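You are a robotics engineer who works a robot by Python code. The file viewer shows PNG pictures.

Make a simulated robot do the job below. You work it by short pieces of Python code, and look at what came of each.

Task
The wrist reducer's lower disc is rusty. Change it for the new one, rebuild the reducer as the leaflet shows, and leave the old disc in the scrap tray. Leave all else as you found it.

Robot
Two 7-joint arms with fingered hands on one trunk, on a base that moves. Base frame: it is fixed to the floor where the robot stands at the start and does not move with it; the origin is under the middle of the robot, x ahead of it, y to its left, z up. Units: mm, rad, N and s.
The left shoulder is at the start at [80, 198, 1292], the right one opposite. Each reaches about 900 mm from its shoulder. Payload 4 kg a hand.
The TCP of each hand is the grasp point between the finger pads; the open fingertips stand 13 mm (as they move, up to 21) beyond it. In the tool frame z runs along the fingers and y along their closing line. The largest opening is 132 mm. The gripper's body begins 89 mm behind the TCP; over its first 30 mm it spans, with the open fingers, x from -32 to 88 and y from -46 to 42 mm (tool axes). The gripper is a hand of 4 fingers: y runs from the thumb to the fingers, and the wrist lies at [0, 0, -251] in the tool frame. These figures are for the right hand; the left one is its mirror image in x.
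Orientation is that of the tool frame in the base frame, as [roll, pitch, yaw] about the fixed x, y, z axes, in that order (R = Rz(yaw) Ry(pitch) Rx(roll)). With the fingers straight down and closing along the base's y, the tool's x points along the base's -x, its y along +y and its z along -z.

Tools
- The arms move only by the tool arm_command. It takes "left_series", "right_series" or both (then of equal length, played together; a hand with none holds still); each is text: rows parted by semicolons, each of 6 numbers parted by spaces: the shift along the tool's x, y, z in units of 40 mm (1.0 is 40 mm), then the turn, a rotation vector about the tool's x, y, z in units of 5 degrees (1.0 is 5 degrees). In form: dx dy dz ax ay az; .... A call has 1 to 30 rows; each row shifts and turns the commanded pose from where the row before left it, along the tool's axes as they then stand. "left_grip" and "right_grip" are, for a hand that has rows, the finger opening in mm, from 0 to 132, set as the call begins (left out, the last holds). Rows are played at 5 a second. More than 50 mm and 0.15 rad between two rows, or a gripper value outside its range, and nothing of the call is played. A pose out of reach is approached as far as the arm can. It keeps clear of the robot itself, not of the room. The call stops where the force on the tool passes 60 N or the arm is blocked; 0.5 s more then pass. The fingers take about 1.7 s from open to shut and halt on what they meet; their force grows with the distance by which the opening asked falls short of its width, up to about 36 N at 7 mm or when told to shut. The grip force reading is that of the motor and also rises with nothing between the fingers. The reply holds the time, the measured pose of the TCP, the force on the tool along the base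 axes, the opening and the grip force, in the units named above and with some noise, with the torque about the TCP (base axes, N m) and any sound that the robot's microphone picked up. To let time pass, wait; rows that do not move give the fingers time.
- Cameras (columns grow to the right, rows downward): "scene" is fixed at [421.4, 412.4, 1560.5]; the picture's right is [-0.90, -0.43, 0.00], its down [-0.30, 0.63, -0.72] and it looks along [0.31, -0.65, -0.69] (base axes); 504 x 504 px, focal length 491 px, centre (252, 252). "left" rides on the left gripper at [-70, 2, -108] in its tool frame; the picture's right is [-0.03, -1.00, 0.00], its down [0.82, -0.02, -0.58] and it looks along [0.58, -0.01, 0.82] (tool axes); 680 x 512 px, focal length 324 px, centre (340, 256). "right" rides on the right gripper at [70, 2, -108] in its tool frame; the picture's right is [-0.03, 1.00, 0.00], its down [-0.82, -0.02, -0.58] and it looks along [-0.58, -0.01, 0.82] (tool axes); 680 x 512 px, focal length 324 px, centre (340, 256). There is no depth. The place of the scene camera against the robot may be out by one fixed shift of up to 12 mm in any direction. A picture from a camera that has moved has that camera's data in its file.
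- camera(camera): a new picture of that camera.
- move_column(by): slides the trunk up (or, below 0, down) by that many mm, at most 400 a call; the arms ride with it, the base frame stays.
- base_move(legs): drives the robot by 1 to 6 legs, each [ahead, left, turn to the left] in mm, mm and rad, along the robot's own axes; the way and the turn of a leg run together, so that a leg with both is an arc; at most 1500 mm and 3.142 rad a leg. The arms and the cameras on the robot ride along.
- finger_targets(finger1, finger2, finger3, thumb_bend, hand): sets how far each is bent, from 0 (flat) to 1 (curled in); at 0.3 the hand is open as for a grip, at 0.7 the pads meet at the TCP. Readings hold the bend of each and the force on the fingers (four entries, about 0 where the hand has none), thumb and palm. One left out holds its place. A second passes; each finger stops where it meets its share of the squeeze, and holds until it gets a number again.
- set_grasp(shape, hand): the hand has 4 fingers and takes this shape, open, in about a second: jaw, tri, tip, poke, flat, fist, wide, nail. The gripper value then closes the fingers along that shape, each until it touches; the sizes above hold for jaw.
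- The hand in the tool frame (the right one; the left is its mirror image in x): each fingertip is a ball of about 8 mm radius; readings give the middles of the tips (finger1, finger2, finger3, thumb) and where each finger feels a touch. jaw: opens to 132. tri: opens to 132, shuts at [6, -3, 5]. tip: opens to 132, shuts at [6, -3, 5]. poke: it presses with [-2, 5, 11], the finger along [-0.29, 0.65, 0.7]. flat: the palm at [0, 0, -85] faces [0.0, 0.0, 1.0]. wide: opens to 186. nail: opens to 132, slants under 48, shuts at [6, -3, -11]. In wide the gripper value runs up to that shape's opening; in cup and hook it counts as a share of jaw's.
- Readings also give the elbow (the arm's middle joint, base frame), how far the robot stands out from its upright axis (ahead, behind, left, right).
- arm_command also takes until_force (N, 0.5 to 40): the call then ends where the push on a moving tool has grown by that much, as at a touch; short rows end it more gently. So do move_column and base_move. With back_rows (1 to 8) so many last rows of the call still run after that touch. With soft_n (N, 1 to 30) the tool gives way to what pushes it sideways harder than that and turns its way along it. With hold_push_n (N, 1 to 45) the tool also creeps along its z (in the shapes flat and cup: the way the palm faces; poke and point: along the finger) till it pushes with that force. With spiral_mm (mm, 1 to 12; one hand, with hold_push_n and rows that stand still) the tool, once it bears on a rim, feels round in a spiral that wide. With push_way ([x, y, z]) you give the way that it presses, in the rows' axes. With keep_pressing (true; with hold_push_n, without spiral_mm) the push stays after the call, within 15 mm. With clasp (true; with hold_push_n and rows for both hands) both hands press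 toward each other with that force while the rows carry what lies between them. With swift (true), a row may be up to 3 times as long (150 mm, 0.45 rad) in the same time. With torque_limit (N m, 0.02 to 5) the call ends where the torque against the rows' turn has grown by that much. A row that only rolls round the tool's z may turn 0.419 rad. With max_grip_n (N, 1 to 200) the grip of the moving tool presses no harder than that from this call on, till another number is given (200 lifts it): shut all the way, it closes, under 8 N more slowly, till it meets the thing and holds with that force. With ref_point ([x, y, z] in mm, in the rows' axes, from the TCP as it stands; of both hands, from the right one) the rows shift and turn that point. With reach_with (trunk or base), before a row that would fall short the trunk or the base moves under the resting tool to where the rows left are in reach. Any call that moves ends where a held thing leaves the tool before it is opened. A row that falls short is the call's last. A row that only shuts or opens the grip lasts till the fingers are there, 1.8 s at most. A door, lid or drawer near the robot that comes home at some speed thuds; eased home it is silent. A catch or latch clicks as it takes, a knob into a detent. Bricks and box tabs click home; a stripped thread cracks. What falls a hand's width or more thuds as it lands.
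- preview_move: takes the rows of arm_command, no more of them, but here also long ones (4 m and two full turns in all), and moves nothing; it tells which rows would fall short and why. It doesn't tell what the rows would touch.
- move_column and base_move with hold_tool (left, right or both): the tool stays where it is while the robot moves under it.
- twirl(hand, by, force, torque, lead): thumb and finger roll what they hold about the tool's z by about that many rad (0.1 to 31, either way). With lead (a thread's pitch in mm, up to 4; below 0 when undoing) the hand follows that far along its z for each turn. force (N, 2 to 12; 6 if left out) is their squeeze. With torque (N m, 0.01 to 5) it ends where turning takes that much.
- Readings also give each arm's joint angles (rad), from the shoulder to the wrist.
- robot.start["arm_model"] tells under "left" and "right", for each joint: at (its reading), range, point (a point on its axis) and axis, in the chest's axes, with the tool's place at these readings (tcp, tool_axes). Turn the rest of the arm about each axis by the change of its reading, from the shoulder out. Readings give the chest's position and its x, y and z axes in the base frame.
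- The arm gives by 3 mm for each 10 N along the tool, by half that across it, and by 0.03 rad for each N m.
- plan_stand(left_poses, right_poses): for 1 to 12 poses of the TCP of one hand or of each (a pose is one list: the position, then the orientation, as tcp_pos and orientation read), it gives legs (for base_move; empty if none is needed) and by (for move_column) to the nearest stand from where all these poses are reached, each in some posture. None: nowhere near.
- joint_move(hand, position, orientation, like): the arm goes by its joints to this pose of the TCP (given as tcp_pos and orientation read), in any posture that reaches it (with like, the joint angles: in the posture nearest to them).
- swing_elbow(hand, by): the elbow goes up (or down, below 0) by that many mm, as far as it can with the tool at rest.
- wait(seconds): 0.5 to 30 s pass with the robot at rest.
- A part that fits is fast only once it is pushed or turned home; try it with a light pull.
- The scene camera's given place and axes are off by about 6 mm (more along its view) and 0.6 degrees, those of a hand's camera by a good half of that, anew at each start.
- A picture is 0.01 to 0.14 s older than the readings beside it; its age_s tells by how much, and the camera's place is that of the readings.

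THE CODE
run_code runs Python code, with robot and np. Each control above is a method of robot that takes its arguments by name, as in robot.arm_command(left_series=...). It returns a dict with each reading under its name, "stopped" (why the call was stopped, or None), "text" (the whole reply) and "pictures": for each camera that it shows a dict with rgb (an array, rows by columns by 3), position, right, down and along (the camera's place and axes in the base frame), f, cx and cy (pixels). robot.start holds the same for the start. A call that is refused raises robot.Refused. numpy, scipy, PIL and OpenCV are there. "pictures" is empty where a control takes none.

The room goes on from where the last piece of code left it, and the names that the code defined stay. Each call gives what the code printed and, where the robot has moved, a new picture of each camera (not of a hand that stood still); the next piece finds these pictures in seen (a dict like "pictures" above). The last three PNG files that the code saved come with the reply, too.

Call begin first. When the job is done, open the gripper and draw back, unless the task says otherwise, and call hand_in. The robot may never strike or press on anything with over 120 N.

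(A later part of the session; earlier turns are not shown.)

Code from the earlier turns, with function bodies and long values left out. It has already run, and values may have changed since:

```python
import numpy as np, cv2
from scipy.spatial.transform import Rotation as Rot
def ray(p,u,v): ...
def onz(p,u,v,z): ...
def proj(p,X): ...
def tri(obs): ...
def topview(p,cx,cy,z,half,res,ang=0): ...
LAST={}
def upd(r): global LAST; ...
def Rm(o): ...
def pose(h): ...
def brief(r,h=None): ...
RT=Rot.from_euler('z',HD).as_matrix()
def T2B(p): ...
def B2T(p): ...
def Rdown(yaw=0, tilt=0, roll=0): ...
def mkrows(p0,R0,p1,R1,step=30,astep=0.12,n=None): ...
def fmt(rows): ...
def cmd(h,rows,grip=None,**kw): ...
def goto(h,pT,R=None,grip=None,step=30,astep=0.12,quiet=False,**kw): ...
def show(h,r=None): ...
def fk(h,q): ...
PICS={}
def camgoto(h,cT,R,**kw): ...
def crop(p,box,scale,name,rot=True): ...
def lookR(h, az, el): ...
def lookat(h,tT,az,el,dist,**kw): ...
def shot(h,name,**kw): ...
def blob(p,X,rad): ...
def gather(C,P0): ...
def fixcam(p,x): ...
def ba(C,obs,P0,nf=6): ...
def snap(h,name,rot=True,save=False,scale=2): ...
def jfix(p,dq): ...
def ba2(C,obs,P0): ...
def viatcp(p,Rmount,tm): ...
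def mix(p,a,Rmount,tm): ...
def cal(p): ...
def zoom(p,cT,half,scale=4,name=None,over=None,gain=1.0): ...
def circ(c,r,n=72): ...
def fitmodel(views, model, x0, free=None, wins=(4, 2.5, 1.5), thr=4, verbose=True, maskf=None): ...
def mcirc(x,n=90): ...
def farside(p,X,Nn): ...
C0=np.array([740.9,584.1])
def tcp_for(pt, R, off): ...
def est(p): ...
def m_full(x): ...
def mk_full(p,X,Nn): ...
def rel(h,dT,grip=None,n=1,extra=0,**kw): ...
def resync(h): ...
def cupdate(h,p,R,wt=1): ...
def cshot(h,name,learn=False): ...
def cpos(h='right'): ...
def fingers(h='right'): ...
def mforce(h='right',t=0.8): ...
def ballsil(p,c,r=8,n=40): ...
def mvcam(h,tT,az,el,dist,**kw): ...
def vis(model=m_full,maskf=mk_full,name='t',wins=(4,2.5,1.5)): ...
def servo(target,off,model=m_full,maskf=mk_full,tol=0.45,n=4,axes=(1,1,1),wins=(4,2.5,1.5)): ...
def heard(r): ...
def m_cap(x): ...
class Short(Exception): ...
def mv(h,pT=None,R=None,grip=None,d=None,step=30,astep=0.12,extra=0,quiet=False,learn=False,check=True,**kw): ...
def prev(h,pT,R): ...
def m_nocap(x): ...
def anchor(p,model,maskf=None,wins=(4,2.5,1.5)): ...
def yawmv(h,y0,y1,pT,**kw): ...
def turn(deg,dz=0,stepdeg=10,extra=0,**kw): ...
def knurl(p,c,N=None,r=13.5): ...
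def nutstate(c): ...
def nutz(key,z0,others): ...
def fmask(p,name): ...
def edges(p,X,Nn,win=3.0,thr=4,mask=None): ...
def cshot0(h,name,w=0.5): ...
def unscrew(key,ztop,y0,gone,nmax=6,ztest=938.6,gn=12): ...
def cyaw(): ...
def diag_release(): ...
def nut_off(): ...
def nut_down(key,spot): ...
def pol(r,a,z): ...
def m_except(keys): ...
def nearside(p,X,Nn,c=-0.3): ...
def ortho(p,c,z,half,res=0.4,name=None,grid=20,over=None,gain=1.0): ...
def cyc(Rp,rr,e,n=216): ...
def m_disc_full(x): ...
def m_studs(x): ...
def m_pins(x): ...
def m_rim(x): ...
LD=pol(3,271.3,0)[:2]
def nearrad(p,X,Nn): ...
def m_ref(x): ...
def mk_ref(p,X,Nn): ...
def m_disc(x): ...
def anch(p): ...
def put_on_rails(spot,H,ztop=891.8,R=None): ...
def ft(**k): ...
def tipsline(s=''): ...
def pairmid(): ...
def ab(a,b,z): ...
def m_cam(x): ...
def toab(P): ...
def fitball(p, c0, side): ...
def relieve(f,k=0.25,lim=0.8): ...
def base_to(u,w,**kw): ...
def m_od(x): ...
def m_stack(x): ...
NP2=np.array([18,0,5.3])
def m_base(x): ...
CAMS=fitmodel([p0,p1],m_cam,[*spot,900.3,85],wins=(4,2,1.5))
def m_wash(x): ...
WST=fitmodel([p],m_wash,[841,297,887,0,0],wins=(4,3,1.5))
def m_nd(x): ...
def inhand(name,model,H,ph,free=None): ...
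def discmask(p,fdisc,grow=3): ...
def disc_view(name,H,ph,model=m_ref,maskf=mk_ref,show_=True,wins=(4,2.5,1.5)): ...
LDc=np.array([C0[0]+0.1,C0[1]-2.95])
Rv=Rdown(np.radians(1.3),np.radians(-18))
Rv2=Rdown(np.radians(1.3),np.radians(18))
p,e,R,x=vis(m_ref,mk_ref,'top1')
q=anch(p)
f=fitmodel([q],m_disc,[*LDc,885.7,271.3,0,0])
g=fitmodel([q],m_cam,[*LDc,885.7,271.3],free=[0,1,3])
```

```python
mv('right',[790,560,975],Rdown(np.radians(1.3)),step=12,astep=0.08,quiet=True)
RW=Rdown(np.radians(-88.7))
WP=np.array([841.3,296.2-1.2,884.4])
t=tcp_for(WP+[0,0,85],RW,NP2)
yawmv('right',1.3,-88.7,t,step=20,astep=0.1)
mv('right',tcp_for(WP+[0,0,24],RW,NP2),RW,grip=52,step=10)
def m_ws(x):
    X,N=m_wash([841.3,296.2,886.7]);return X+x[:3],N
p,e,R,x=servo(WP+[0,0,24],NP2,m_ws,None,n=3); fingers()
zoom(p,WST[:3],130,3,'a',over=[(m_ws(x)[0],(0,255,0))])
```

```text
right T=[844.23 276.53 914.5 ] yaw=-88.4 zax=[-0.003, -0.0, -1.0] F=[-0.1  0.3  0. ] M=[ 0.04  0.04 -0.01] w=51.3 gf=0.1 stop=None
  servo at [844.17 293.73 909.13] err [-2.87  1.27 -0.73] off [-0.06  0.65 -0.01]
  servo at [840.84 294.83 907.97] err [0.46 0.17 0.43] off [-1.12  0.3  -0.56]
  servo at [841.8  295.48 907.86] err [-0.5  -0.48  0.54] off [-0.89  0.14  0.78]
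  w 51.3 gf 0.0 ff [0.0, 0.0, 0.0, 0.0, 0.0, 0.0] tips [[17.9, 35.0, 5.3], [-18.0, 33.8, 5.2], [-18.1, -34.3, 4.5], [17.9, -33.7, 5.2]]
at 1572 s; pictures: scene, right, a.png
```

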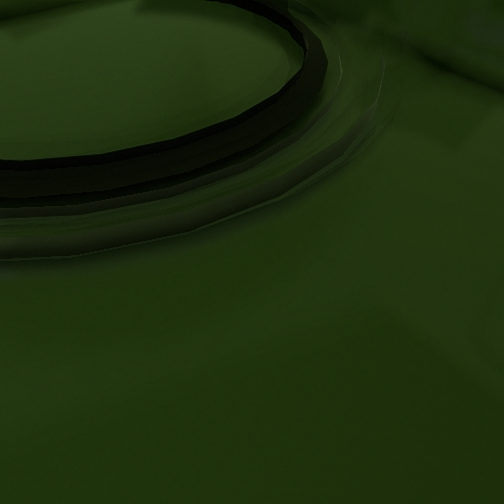

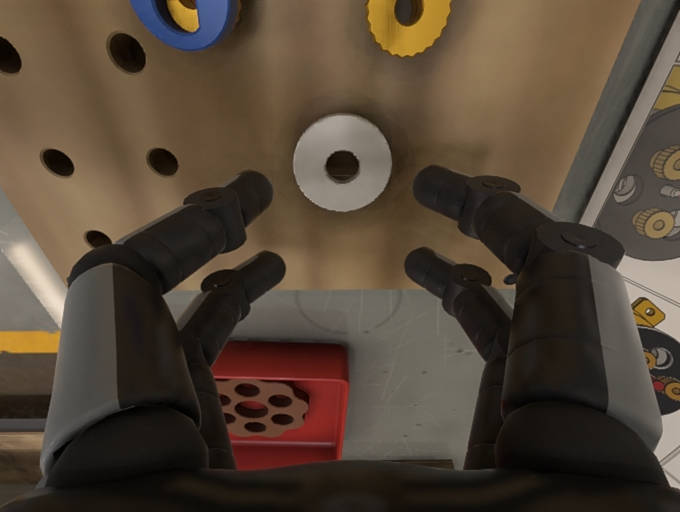

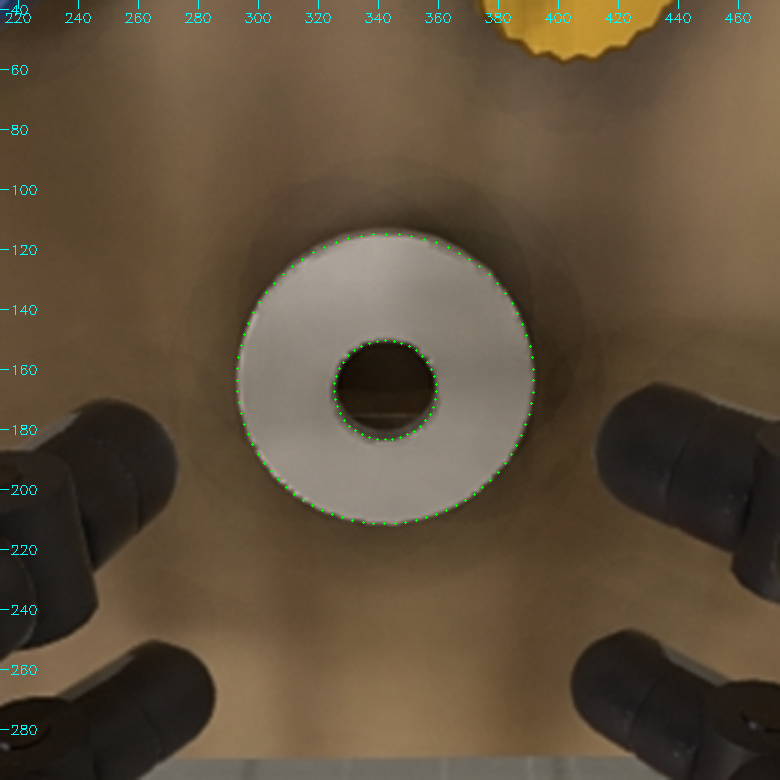

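```python
r=mv('right',d=[-0.5,-0.4,-23.3],step=3,until_force=4,quiet=True)
p,e,R,x=servo(WP,NP2,m_ws,None,n=3)
mv('right',d=[0,0,0],grip=30,max_grip_n=6,extra=8); fingers(); print(LAST['right_touch'],mforce(t=0.5))
def inhandw(name,H):
    p=cshot('right',name,True);e,R=est(PICS[name])
    f=fitmodel([p],m_wash,[*(e+R@H),0,0],wins=(4,2,1.5))
    Hn=R.T@(f[:3]-e);print('H',Hn)
    return p,f,Hn
p,f,HW=inhandw('wp1',np.array([19.2,0,3]))
mv('right',d=[0,0,5],step=2,quiet=True); fingers()
p,f,HW=inhandw('wp2',HW)
zoom(p,f[:3],100,4,'a',over=[(m_wash(f)[0],(0,255,0))])
```

```text
servo at [840.13 295.45 886.28] err [ 1.17 -0.45 -1.88] off [-0.47  0.91 -1.  ]
  servo at [841.25 294.99 884.49] err [ 0.05  0.01 -0.09] off [-1.13  0.19 -0.56]
right T=[840.67 277.51 889.4 ] yaw=-88.4 zax=[-0.003, -0.0, -1.0] F=[-0.2  0.2 -0.9] M=[-0.    0.03  0.01] w=34.2 gf=5.4 stop=None
  w 34.2 gf 5.4 ff [5.6, 0.1, 0.0, 0.0, 5.6, 0.0] tips [[18.2, 26.2, 5.2], [-17.7, 14.6, 3.2], [-17.5, -15.7, 2.8], [18.3, -27.2, 4.8]]
[[18.8, 20.3, 4.0], None, None, [18.9, -22.0, 5.4]] [-0.06  0.01 -0.16]
fit [839.04 296.84 886.86  -0.18   0.54] n [100] of 120 med|r| 0.23
H [19.79 -1.08  2.38]
  w 34.2 gf 5.9 ff [5.6, 0.0, 0.0, 0.1, 5.6, 0.0] tips [[18.2, 26.2, 5.2], [-17.7, 14.6, 3.2], [-17.5, -15.7, 2.8], [18.3, -27.2, 4.8]]
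fit [839.79 297.39 893.03   0.04   0.5 ] n [98] of 120 med|r| 0.24
H [19.83 -1.08  2.28]
at 1580 s; pictures: scene, right, a.png
```

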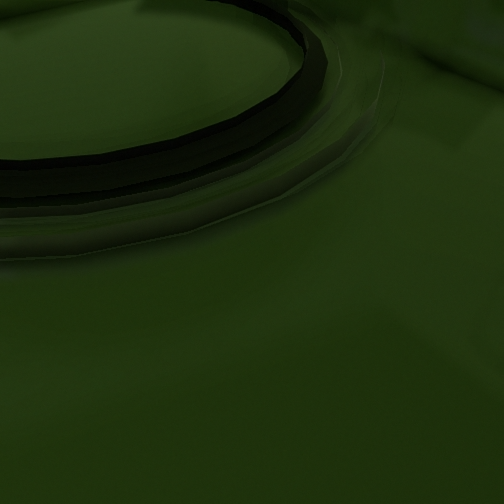

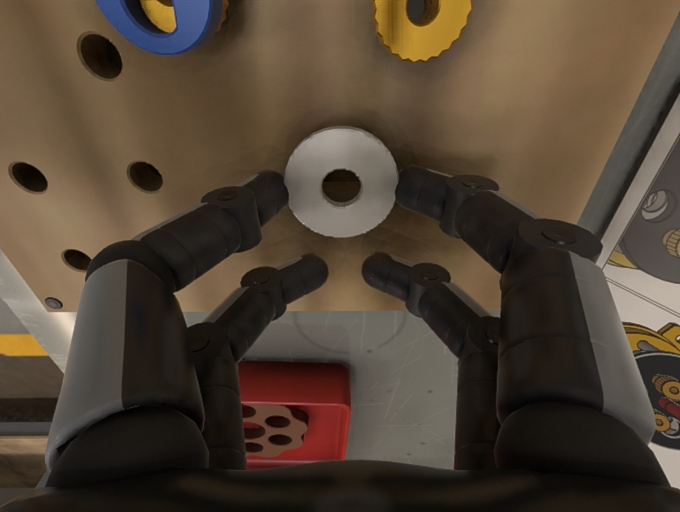

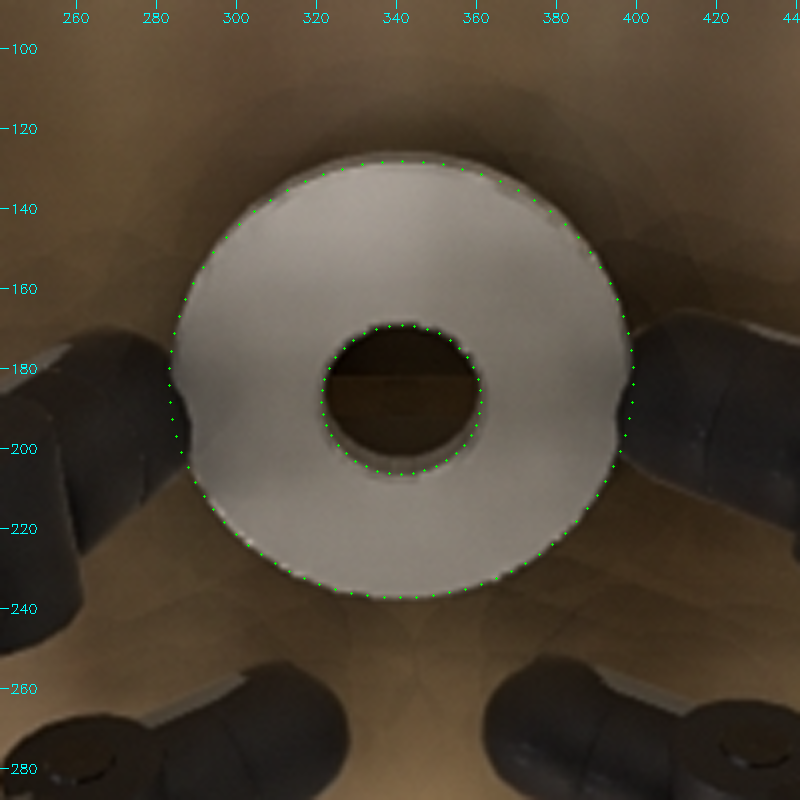

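```python
ft(finger2=0,finger3=0); upd(robot.wait(seconds=1.0)); fingers(); print(LAST['right_touch'])
p,f,HW=inhandw('wp3',HW)
zoom(p,f[:3],100,4,'a',over=[(m_wash(f)[0],(0,255,0))])
```

```text
w 38.7 gf 5.8 ff [5.7, 0.0, 0.1, 0.1, 5.8, 0.1] tips [[18.2, 26.2, 5.2], [-18.1, 31.4, 6.8], [-17.8, -31.8, 7.2], [18.3, -27.2, 4.8]]
[[19.0, 20.0, 5.2], None, None, [19.6, -22.4, 4.6]]
fit [839.75 297.34 892.78  -0.43   0.57] n [97] of 120 med|r| 0.23
H [19.77 -1.12  2.47]
at 1583 s; pictures: scene, right, a.png
```

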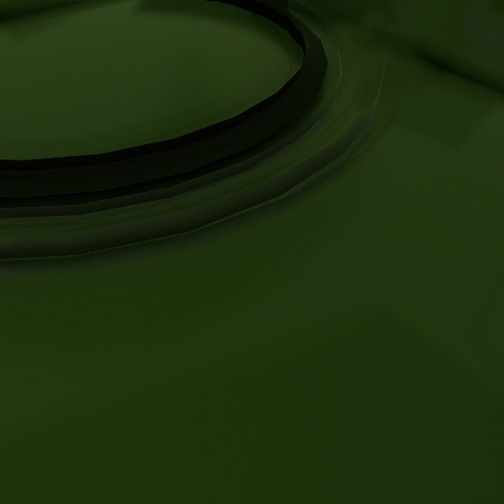

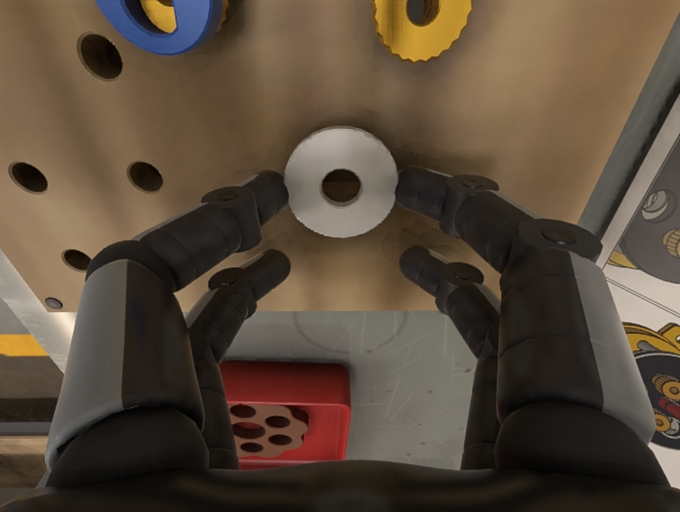

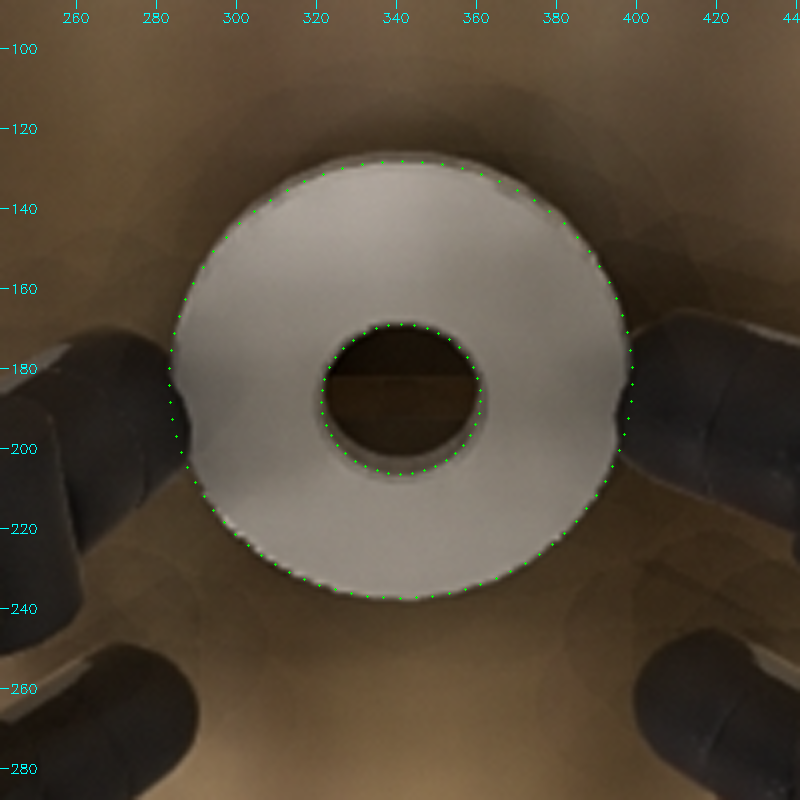

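```python
for i in range(2):
    upd(robot.wait(seconds=1.5)); fingers(); print(LAST['right_bend'])
r=ft(finger2=0,finger3=0); fingers(); print(LAST['right_bend']); print(r['text'][:300])
```

```text
w 38.7 gf 6.0 ff [5.7, 0.0, 0.0, 0.0, 5.7, 0.0] tips [[18.2, 26.2, 5.2], [-18.1, 31.4, 6.8], [-17.8, -31.8, 7.2], [18.3, -27.2, 4.8]]
[0.59, 0.55, 0.55, 0.58]
  w 38.7 gf 5.4 ff [5.7, 0.0, 0.0, 0.0, 5.7, 0.0] tips [[18.2, 26.2, 5.2], [-18.1, 31.4, 6.8], [-17.8, -31.8, 7.2], [18.3, -27.2, 4.8]]
[0.59, 0.55, 0.55, 0.58]
  w 38.7 gf 5.9 ff [5.7, 0.0, 0.0, 0.0, 5.8, 0.1] tips [[18.2, 26.2, 5.2], [-18.2, 46.1, 6.9], [-18.4, -46.0, 7.3], [18.3, -27.2, 4.8]]
[0.59, 0.47, 0.47, 0.58]
time: 1587.1
left_tcp_pos: [879.4, 472.4, 1091.3]
left_orientation: [3.14, -0.469, -1.31]
left_ft_force: [-0.5, 0.9, 0.5]
left_mean force: [-0.16, -0.12, 0.03]
left_moment: [-0.02, 0.02, 0.02]
left_width: 185.0
left_finger_force: 0.0
left_shape: wide
left_bend: [0.01, 0.01, 0.01, 0.0]
left_finger fo
at 1587 s; pictures: scene
```

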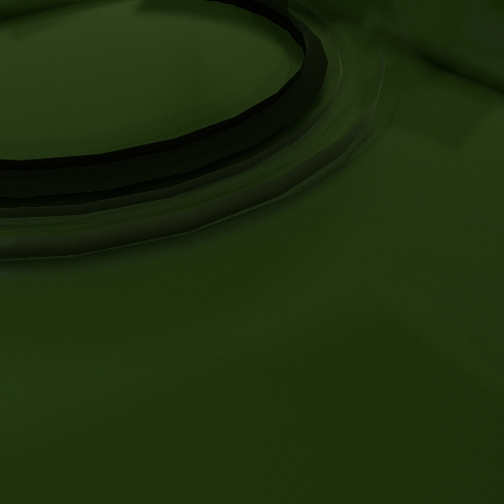

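```python
def spare_flat(to=0.0):
    for i in range(12):
        ft(finger2=to,finger3=to); b=LAST['right_bend']
        if max(b[1],b[2])<to+0.03: break
    print(i,b); fingers()
spare_flat()
p,f,HW=inhandw('wp3',HW)
```

```text
11 [0.59, 0.11, 0.11, 0.58]
  w 38.7 gf 5.8 ff [5.8, 0.0, 0.0, 0.0, 5.7, 0.0] tips [[18.2, 26.2, 5.2], [-17.7, 94.1, -6.8], [-18.1, -93.9, -7.6], [18.3, -27.2, 4.8]]
fit [839.76 297.4  893.28  -0.72   1.31] n [97] of 120 med|r| 0.23
H [19.84 -1.11  1.97]
at 1599 s; pictures: scene
```

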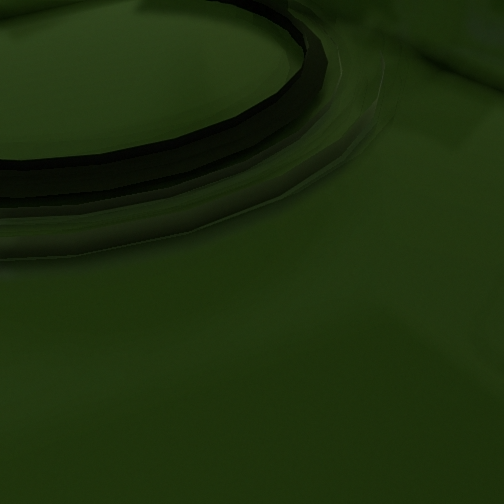

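```python
mv('right',d=[0,0,62],step=8,quiet=True)
mv('right',tcp_for([*C0,955],RW,HW),RW,step=12,quiet=True)
mv('right',tcp_for([*C0,942],RW,HW),RW,step=5); fingers()
def circmask(p,c,r,th,rin=None,grow=3):
    m=np.zeros((512,680),np.uint8)
    for dz in np.linspace(0,-th,3):
        mm=np.zeros_like(m);cv2.fillPoly(mm,[proj(p,circ(np.array(c)+[0,0,dz],r,40)).astype(np.int32)],1);m|=mm
    return cv2.dilate(m,np.ones((2*grow+1,2*grow+1),np.uint8))
def wash_view(name,H):
    p,f,Hn=inhandw(name,H)
    q=dict(p);q['fm']=(p['fm']>0).astype(np.uint8)|circmask(p,f[:3],21,4.7)
    x=fitmodel([q],m_ref,[0,0,0],maskf=mk_ref)
    print('washer true',f[:3]-x,f[3:],'rel',f[:2]-x[:2]-C0)
    zoom(p,f[:3],200,2,'a',over=[(m_wash(f)[0],(0,255,0)),(m_ref(x)[0],(255,0,0))])
    return p,f,x,Hn
p,f,x,HW=wash_view('wi1',HW)
```

```text
right T=[741.75 564.18 942.8 ] yaw=-88.4 zax=[-0.003, -0.001, -1.0] F=[0.1 0.  0.1] M=[-0.01 -0.02 -0.02] w=38.6 gf=5.5 stop=None
  w 38.6 gf 5.5 ff [5.6, 0.0, 0.0, 0.1, 5.6, 0.0] tips [[18.2, 26.2, 5.2], [-17.7, 94.1, -6.8], [-18.1, -93.9, -7.6], [18.3, -27.2, 4.8]]
fit [740.32 584.34 940.9   -0.68   1.1 ] n [95] of 120 med|r| 0.23
H [20.03 -1.08  2.  ]
fit [-1.41 -0.85 -0.65] n [158] of 436 med|r| 0.31
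washer true [741.73 585.18 941.55] [-0.68  1.1 ] rel [0.83 1.08]
at 1609 s; pictures: scene, right, a.png
```

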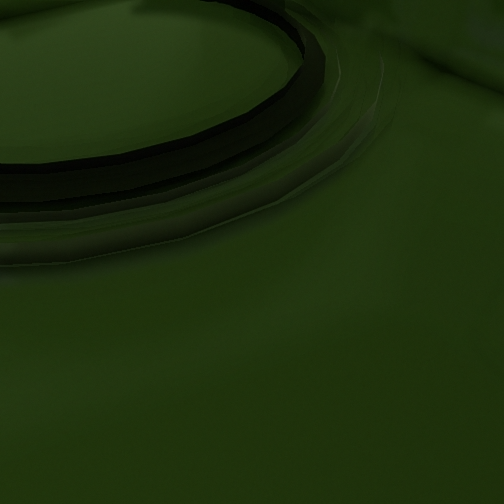

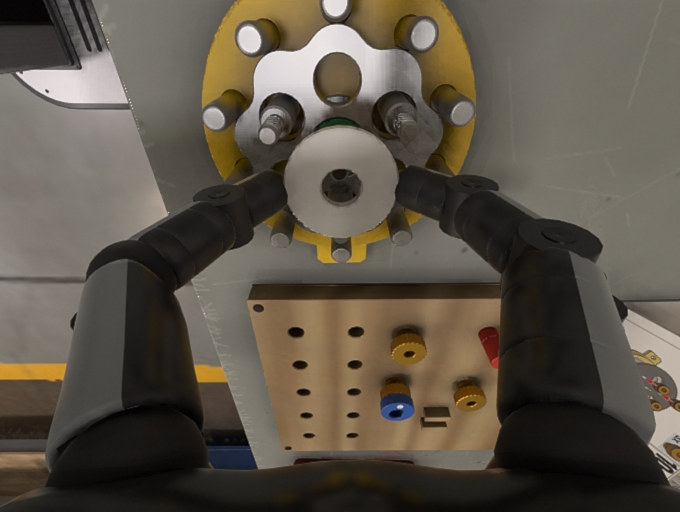

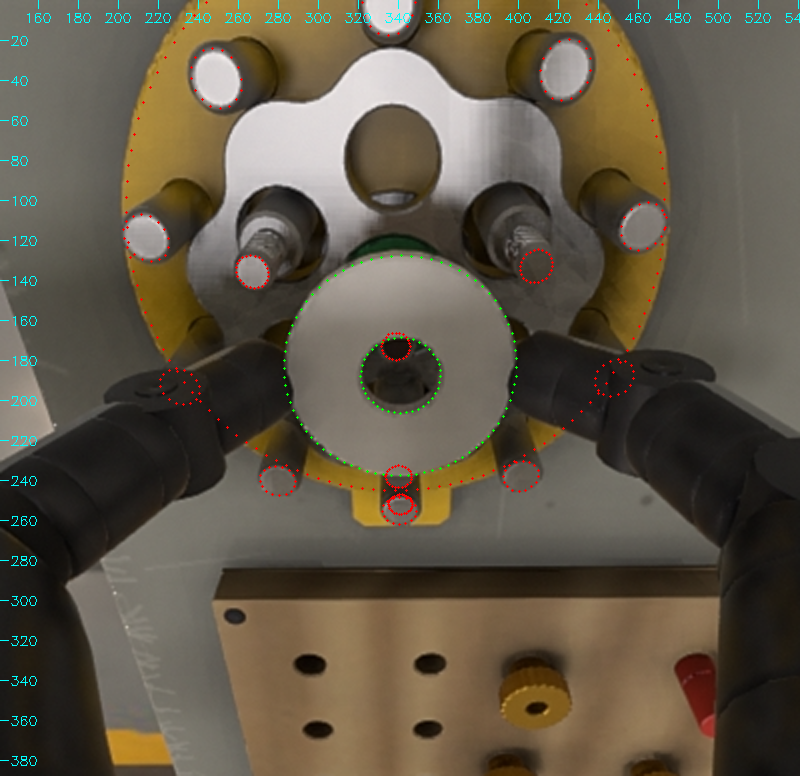

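```python
mv('right',d=[-0.8,-1.1,-6],step=3,quiet=True)
r=mv('right',d=[0,0,-23],step=2,until_force=2.5,quiet=True); fingers()
for i in range(3):
    p,f,x,HW=wash_view('wi2',HW)
    err=C0-(f[:2]-x[:2])
    if np.abs(err).max()<0.35: break
    mv('right',d=[err[0]*.8,err[1]*.8,0],quiet=True)
print(mforce(t=0.5))
```

```text
w 38.6 gf 5.7 ff [5.7, 0.0, 0.0, 0.0, 5.6, 0.0] tips [[18.2, 26.2, 5.2], [-17.7, 94.1, -6.8], [-18.1, -93.9, -7.6], [18.3, -27.2, 4.8]]
fit [740.16 581.69 912.22  -1.73   1.15] n [88] of 120 med|r| 0.31
H [19.92 -1.08  2.51]
fit [-0.69 -0.66  0.32] n [159] of 436 med|r| 0.26
washer true [740.86 582.35 911.9 ] [-1.73  1.15] rel [-0.04 -1.75]
fit [740.91 583.9  912.34  -2.71   1.77] n [75] of 120 med|r| 0.28
H [19.98 -0.99  2.68]
fit [-0.08 -0.63  0.35] n [152] of 436 med|r| 0.30
washer true [740.99 584.53 911.99] [-2.71  1.77] rel [0.09 0.43]
fit [740.94 582.91 910.53  -3.65   1.28] n [77] of 120 med|r| 0.24
H [19.79 -1.04  3.27]
fit [-0.36 -0.79 -0.22] n [156] of 436 med|r| 0.30
washer true [741.3  583.71 910.74] [-3.65  1.28] rel [ 0.4  -0.39]
[0.03 0.12 0.2 ]
at 1616 s; pictures: scene, right, a.png
```

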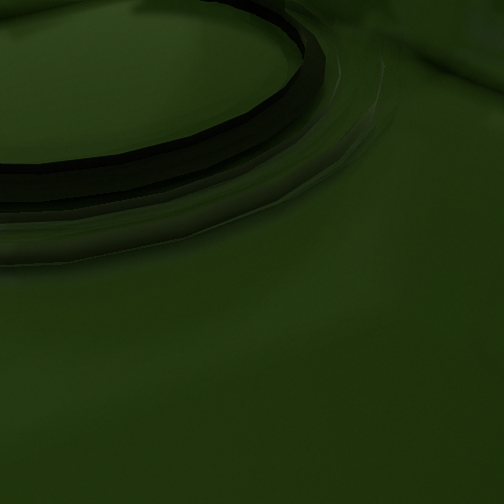

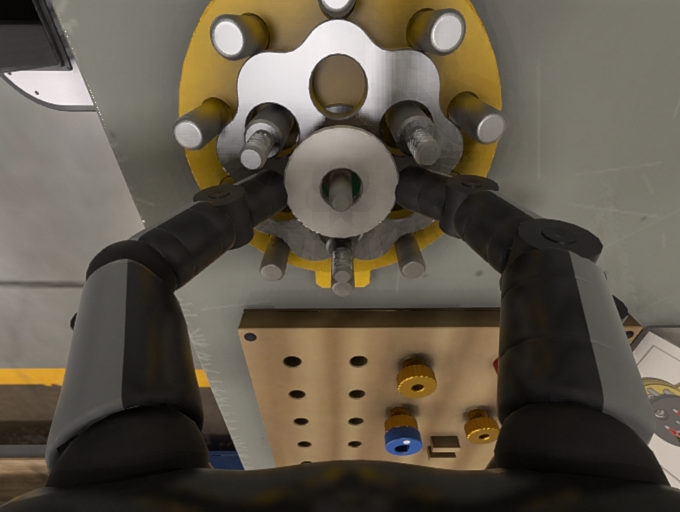

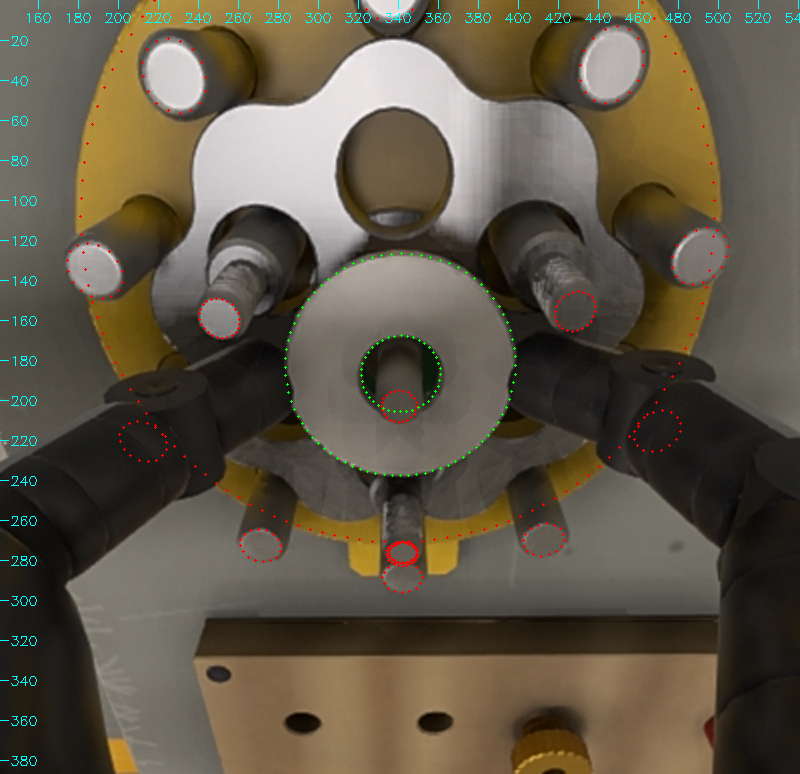

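```python
r=mv('right',d=[-0.2,0.2,-12],step=0.8,until_force=2.0); fingers(); print(mforce(t=0.5))
p,f,x,HW=wash_view('wi3',HW)
```

```text
right T=[741.88 564.13 901.2 ] yaw=-88.4 zax=[-0.003, -0.0, -1.0] F=[-0.  -0.4  0.2] M=[ 0.01 -0.    0.  ] w=38.6 gf=5.5 stop=None
  w 38.6 gf 5.5 ff [6.0, 0.0, 0.0, 0.1, 5.5, 0.0] tips [[18.2, 26.2, 5.2], [-17.7, 94.1, -6.8], [-18.1, -93.9, -7.6], [18.3, -27.2, 4.8]]
[ 0.29 -0.45 -0.12]
fit [739.92 583.61 899.69  -1.43   1.92] n [78] of 120 med|r| 0.27
H [19.84 -0.85  2.44]
fit [-0.75 -0.65  1.05] n [119] of 436 med|r| 0.39
washer true [740.66 584.26 898.64] [-1.43  1.92] rel [-0.24  0.16]
at 1620 s; pictures: scene, right, a.png
```

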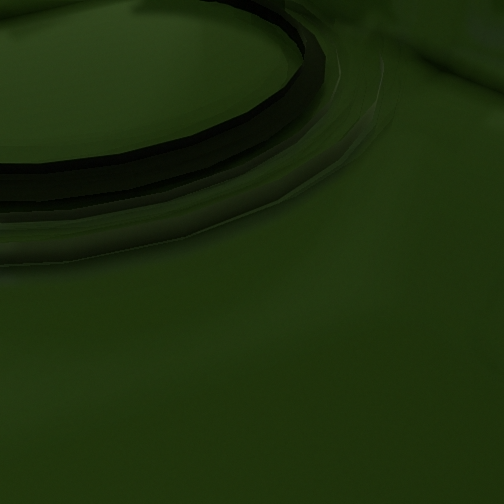

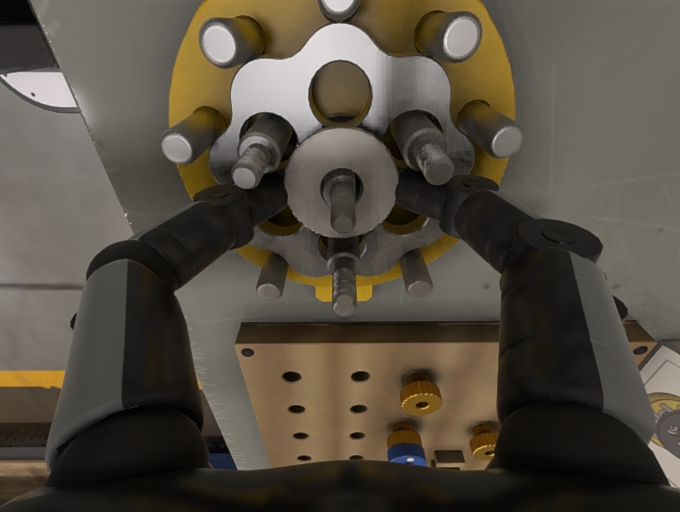

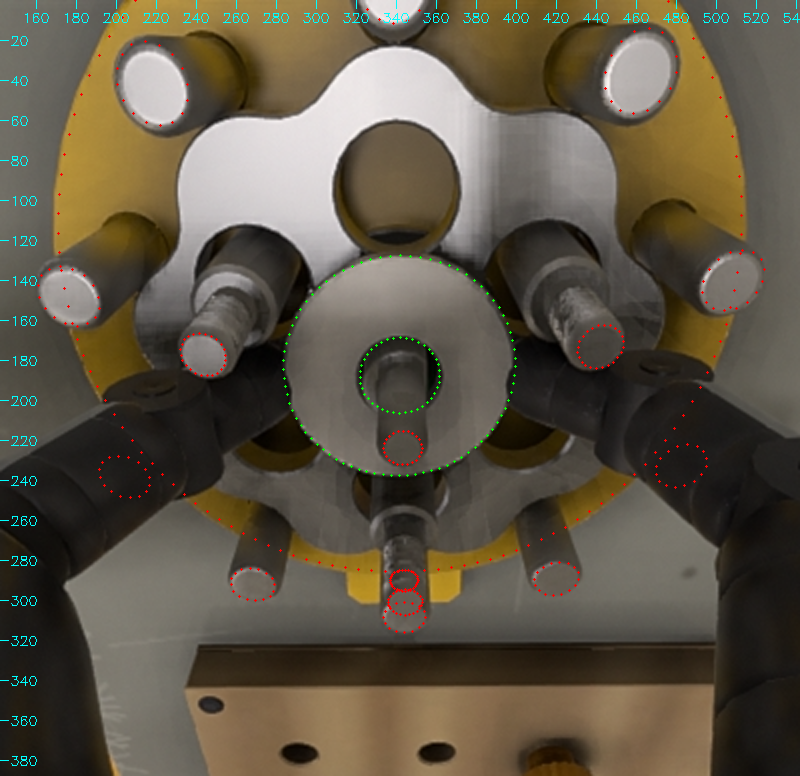

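```python
mv('right',d=[0,0,0.8],quiet=True)
ft(finger1=0.55,thumb_bend=0.54); fingers(); print(LAST['right_bend'],mforce(t=0.5)); fingers()
p=cshot('right','wi4',True)
zoom(p,[*C0,892],150,3,'a',over=[(m_wash([*(C0+x[:2]),890.4+x[2]])[0],(0,255,0))])
```

```text
w 48.1 gf 0.0 ff [0.0, 0.0, 0.1, 0.0, 0.0, 0.1] tips [[18.8, 33.3, 5.4], [-17.7, 94.1, -6.8], [-18.7, -97.5, -9.0], [17.8, -31.7, 2.3]]
[0.55, 0.11, 0.07, 0.54] [ 0.17 -0.34  0.06]
  w 46.7 gf 0.1 ff [0.0, 0.1, 0.1, 0.0, 0.0, 0.1] tips [[18.8, 33.3, 5.4], [-17.7, 94.1, -6.8], [-18.2, -98.7, -9.7], [18.4, -29.4, 2.1]]
at 1623 s; pictures: scene, right, a.png
```

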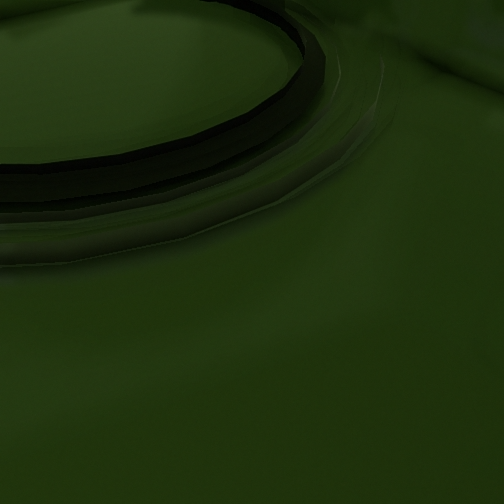

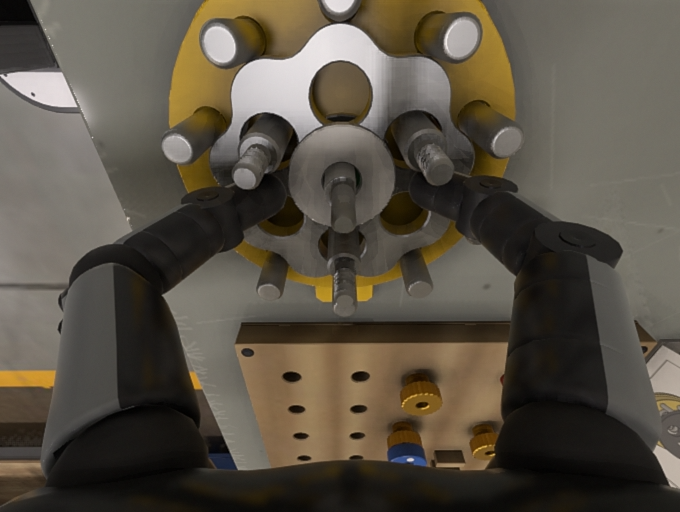

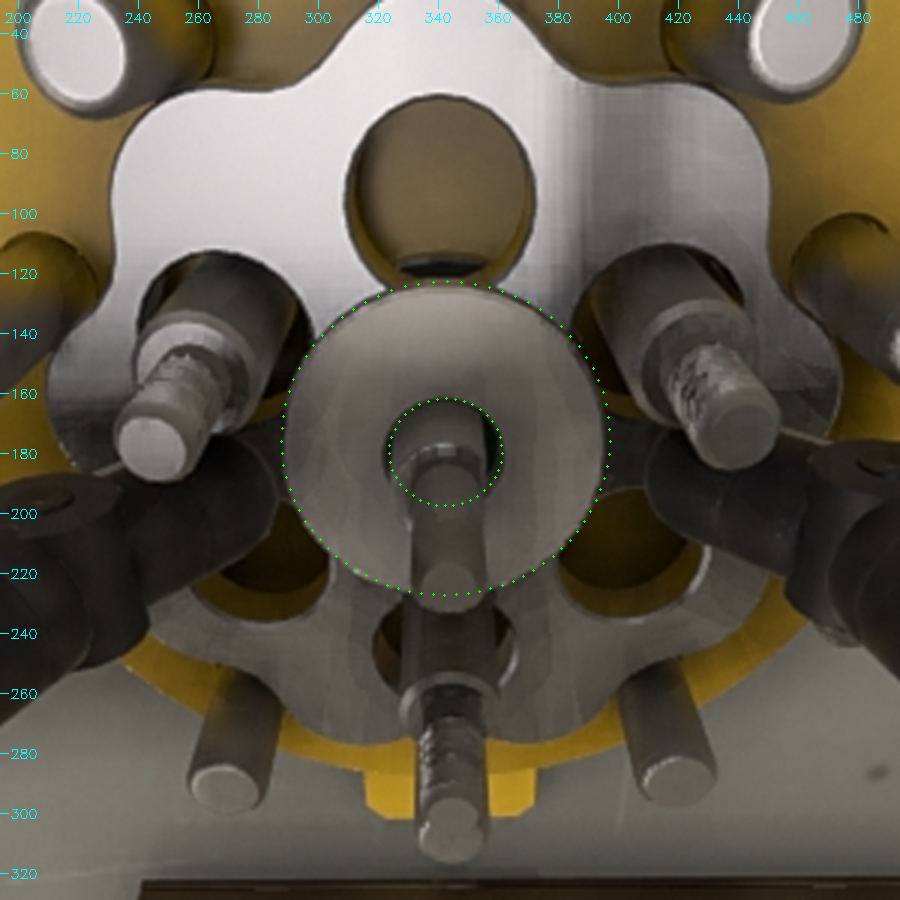

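```python
r=mv('right',d=[0,-0.5,42],step=2.5,until_force=3)
p,e,R,x=vis(m_ref,mk_ref,'wi5')
f=fitmodel([anch(p)],m_wash,[*C0,890.4,0,0])
zoom(p,[*C0,892],150,3,'b',over=[(m_wash(f)[0]+x,(0,255,0))])
mv('right',d=[0,0,25],step=10,quiet=True)
mv('right',d=[0,0,0],grip=44,max_grip_n=9,extra=6,quiet=True); fingers()
RC=Rdown(np.radians(25.2))
print(CAMS)
yawmv('right',-88.7,25.2,tcp_for([792,354.1,960],RC,NP2),step=20,astep=0.1)
mv('right',tcp_for([792,354.1,922],RC,NP2),RC,step=10)
p=cshot('right','bc1',True)
g=fitmodel([p],m_cam,[792,354.1,900.3,84.4],wins=(6,3,1.5))
zoom(p,g[:3],100,4,'a',over=[(m_cam(g)[0],(0,255,0))])
```

```text
right T=[741.33 563.65 944.6 ] yaw=-88.4 zax=[-0.003, -0.001, -1.0] F=[-0.3 -0.   0.5] M=[-0.   -0.04  0.  ] w=46.7 gf=0.1 stop=None
fit [740.62 584.16 889.28  -4.18   0.58] n [100] of 120 med|r| 0.25
  w 43.8 gf 0.1 ff [0.0, 0.0, 0.0, 0.0, 0.0, 0.0] tips [[18.1, 30.3, 6.3], [-18.6, 30.8, 5.2], [-18.2, -30.5, 5.1], [18.3, -29.7, 5.1]]
[791.96 354.06 898.88  84.39]
right T=[809.4  362.48 927.7 ] yaw=25.0 zax=[-0.003, 0.0, -1.0] F=[ 0.4 -0.2  0. ] M=[-0.01  0.03 -0.05] w=43.8 gf=0.0 stop=None
fit [794.74 355.1  896.04  85.48] n [91] of 102 med|r| 0.22
at 1638 s; pictures: scene, right, b.png, a.png
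```

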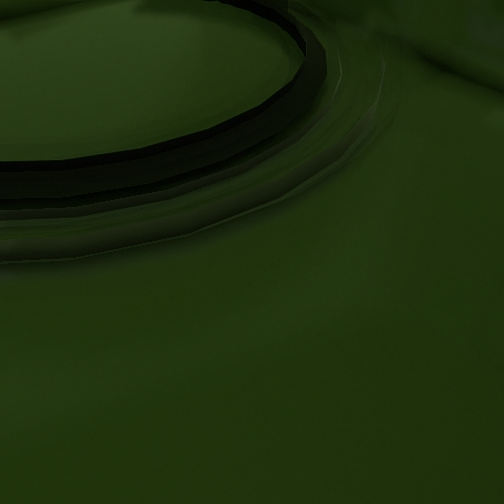

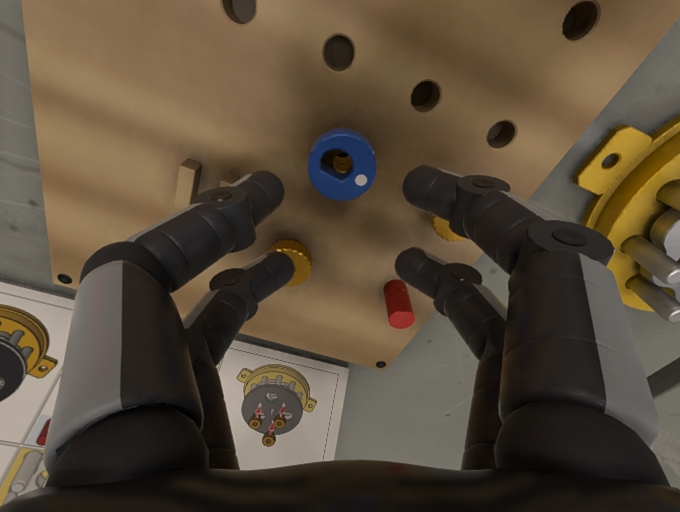

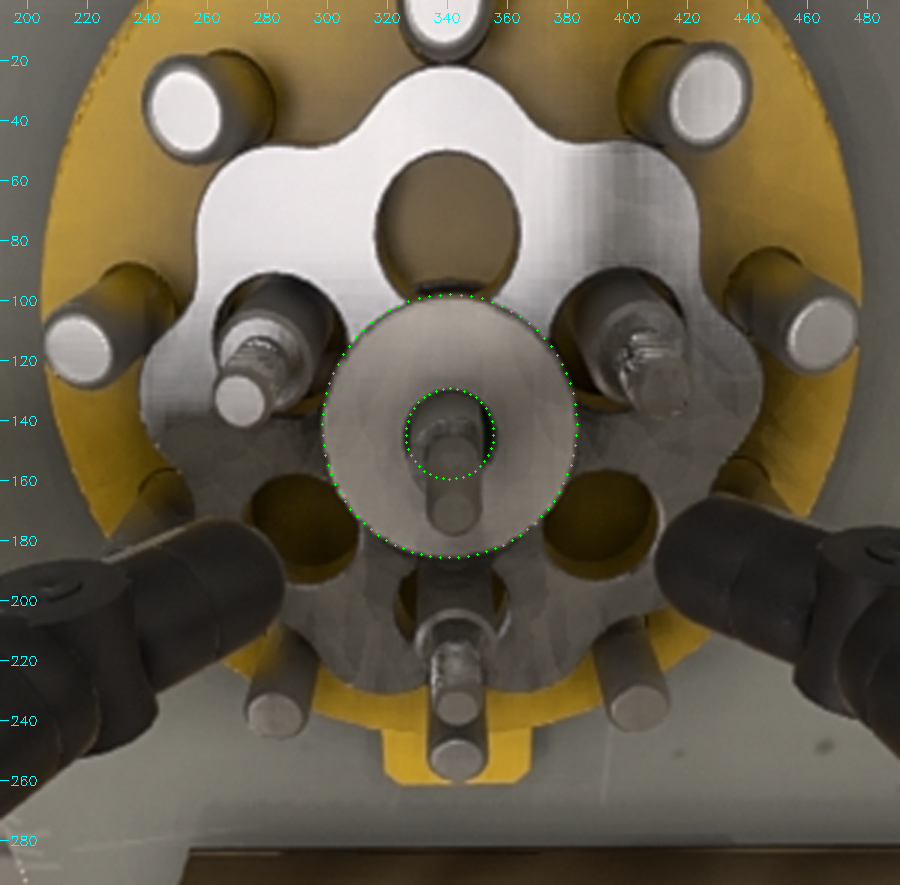

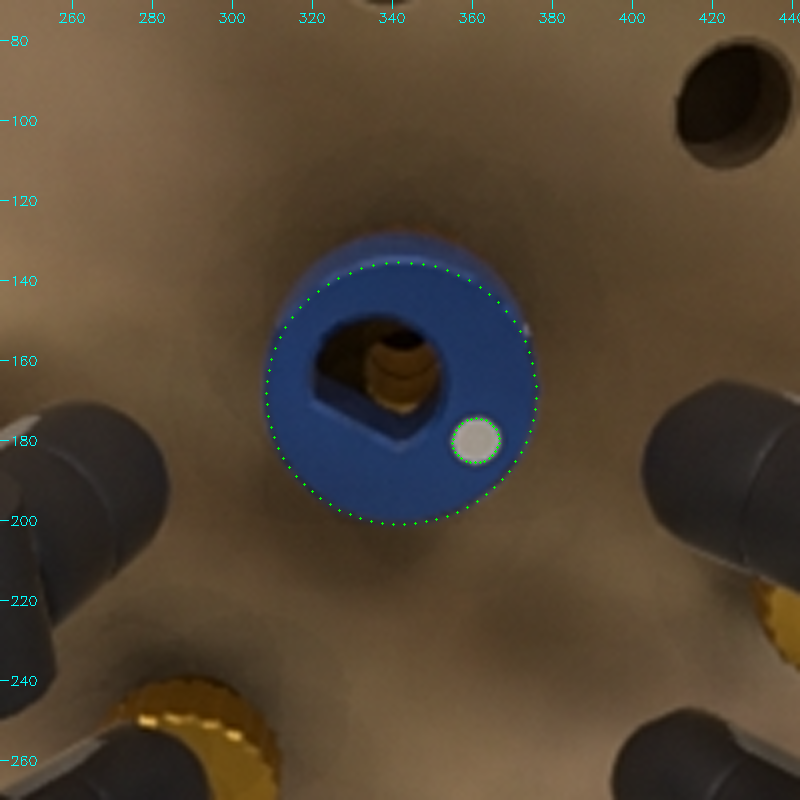

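```python
def m_cam2(x): # cx,cy,ztop,dot angle,rt,rb,flat,(tx,ty)
    A,N=mcirc([0,0,0,x[4]],72);B,N2=mcirc([9.6,0,0.35,2.63],30)
    Cc,N3=mcirc([-3,0,0,x[5]],48);k=Cc[:,1]>-x[6]+0.3;k0=np.arange(48);k=~((k0>=31)&(k0<=41));Cc,N3=Cc[k],N3[k]
    D=np.c_[-3+np.linspace(-4,4,12),-x[6]*np.ones(12),np.zeros(12)];N4=np.tile([0,-1.,0],(12,1))
    Rz=Rot.from_euler('z',np.radians(x[3])).as_matrix()
    X=np.vstack([A,B,Cc,D])@Rz.T;Nn=np.vstack([N,N2,N3,N4])@Rz.T
    if len(x)>7: X=X@Rot.from_rotvec(np.radians([x[7],x[8],0])).as_matrix().T
    return X+x[:3],Nn
g=fitmodel([p],m_cam2,[792.9,354.3,900.3,85,14.6,7.3,5.3],free=[0,1,3,4,5,6],wins=(3,2,1.5))
zoom(p,g[:3],60,7,'a',over=[(m_cam2(g)[0],(0,255,0))],gain=1.5)
e,R=est(PICS['bc1']);print(e+R@NP2, R.T@(g[:3]-e))
```

```text
fit [792.86 354.15 900.3   83.09  14.85   7.     4.77] n [145] of 151 med|r| 0.14
[792.28 354.53 922.71] [17.57 -0.56 27.7 ]
at 1638 s; pictures: a.png
```

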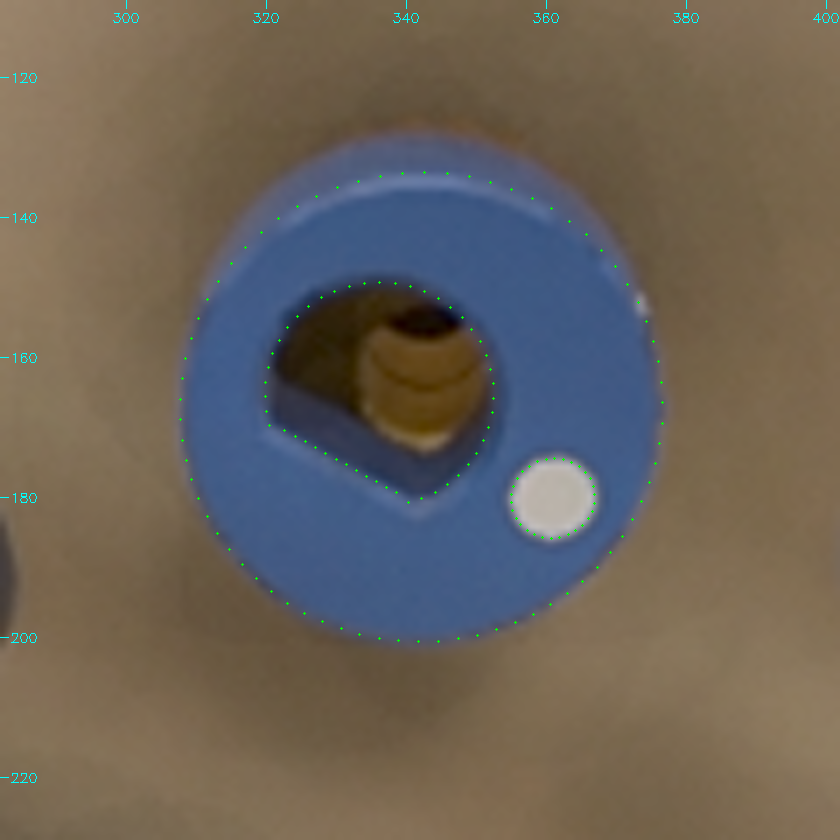

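```python
RC=Rdown(np.radians(24.0))
CG=g.copy()
def m_cs(x):
    X,N=m_cam2(CG);return X+x[:3],N
mv('right',tcp_for([792.8,354.1,908],RC,NP2),RC,step=4,quiet=True)
r=mv('right',d=[0,0,-12],step=2,until_force=3,quiet=True)
p,e,R,x=servo([*CG[:2],896.0],NP2,lambda x:m_cs([x[0],x[1],0]),None,n=3,wins=(3,2,1.5))
zoom(p,g[:3],80,5,'b',over=[(m_cs([x[0],x[1],0])[0],(0,255,0))],gain=1.5); fingers()
```

```text
servo at [792.08 353.12 896.27] err [ 0.78  1.03 -0.27] off [ 0.12 -0.36  0.  ]
  servo at [793.79 353.55 896.04] err [-0.93  0.6  -0.04] off [ 0.07 -0.7   0.  ]
  servo at [792.61 354.96 896.  ] err [ 0.24 -0.81 -0.  ] off [-0.58 -0.3   0.  ]
  w 43.8 gf 0.1 ff [0.0, 0.0, 0.0, 0.1, 0.0, 0.0] tips [[18.1, 30.3, 6.3], [-18.6, 30.8, 5.2], [-18.2, -30.5, 5.1], [18.3, -29.7, 5.1]]
at 1643 s; pictures: scene, right, b.png
```

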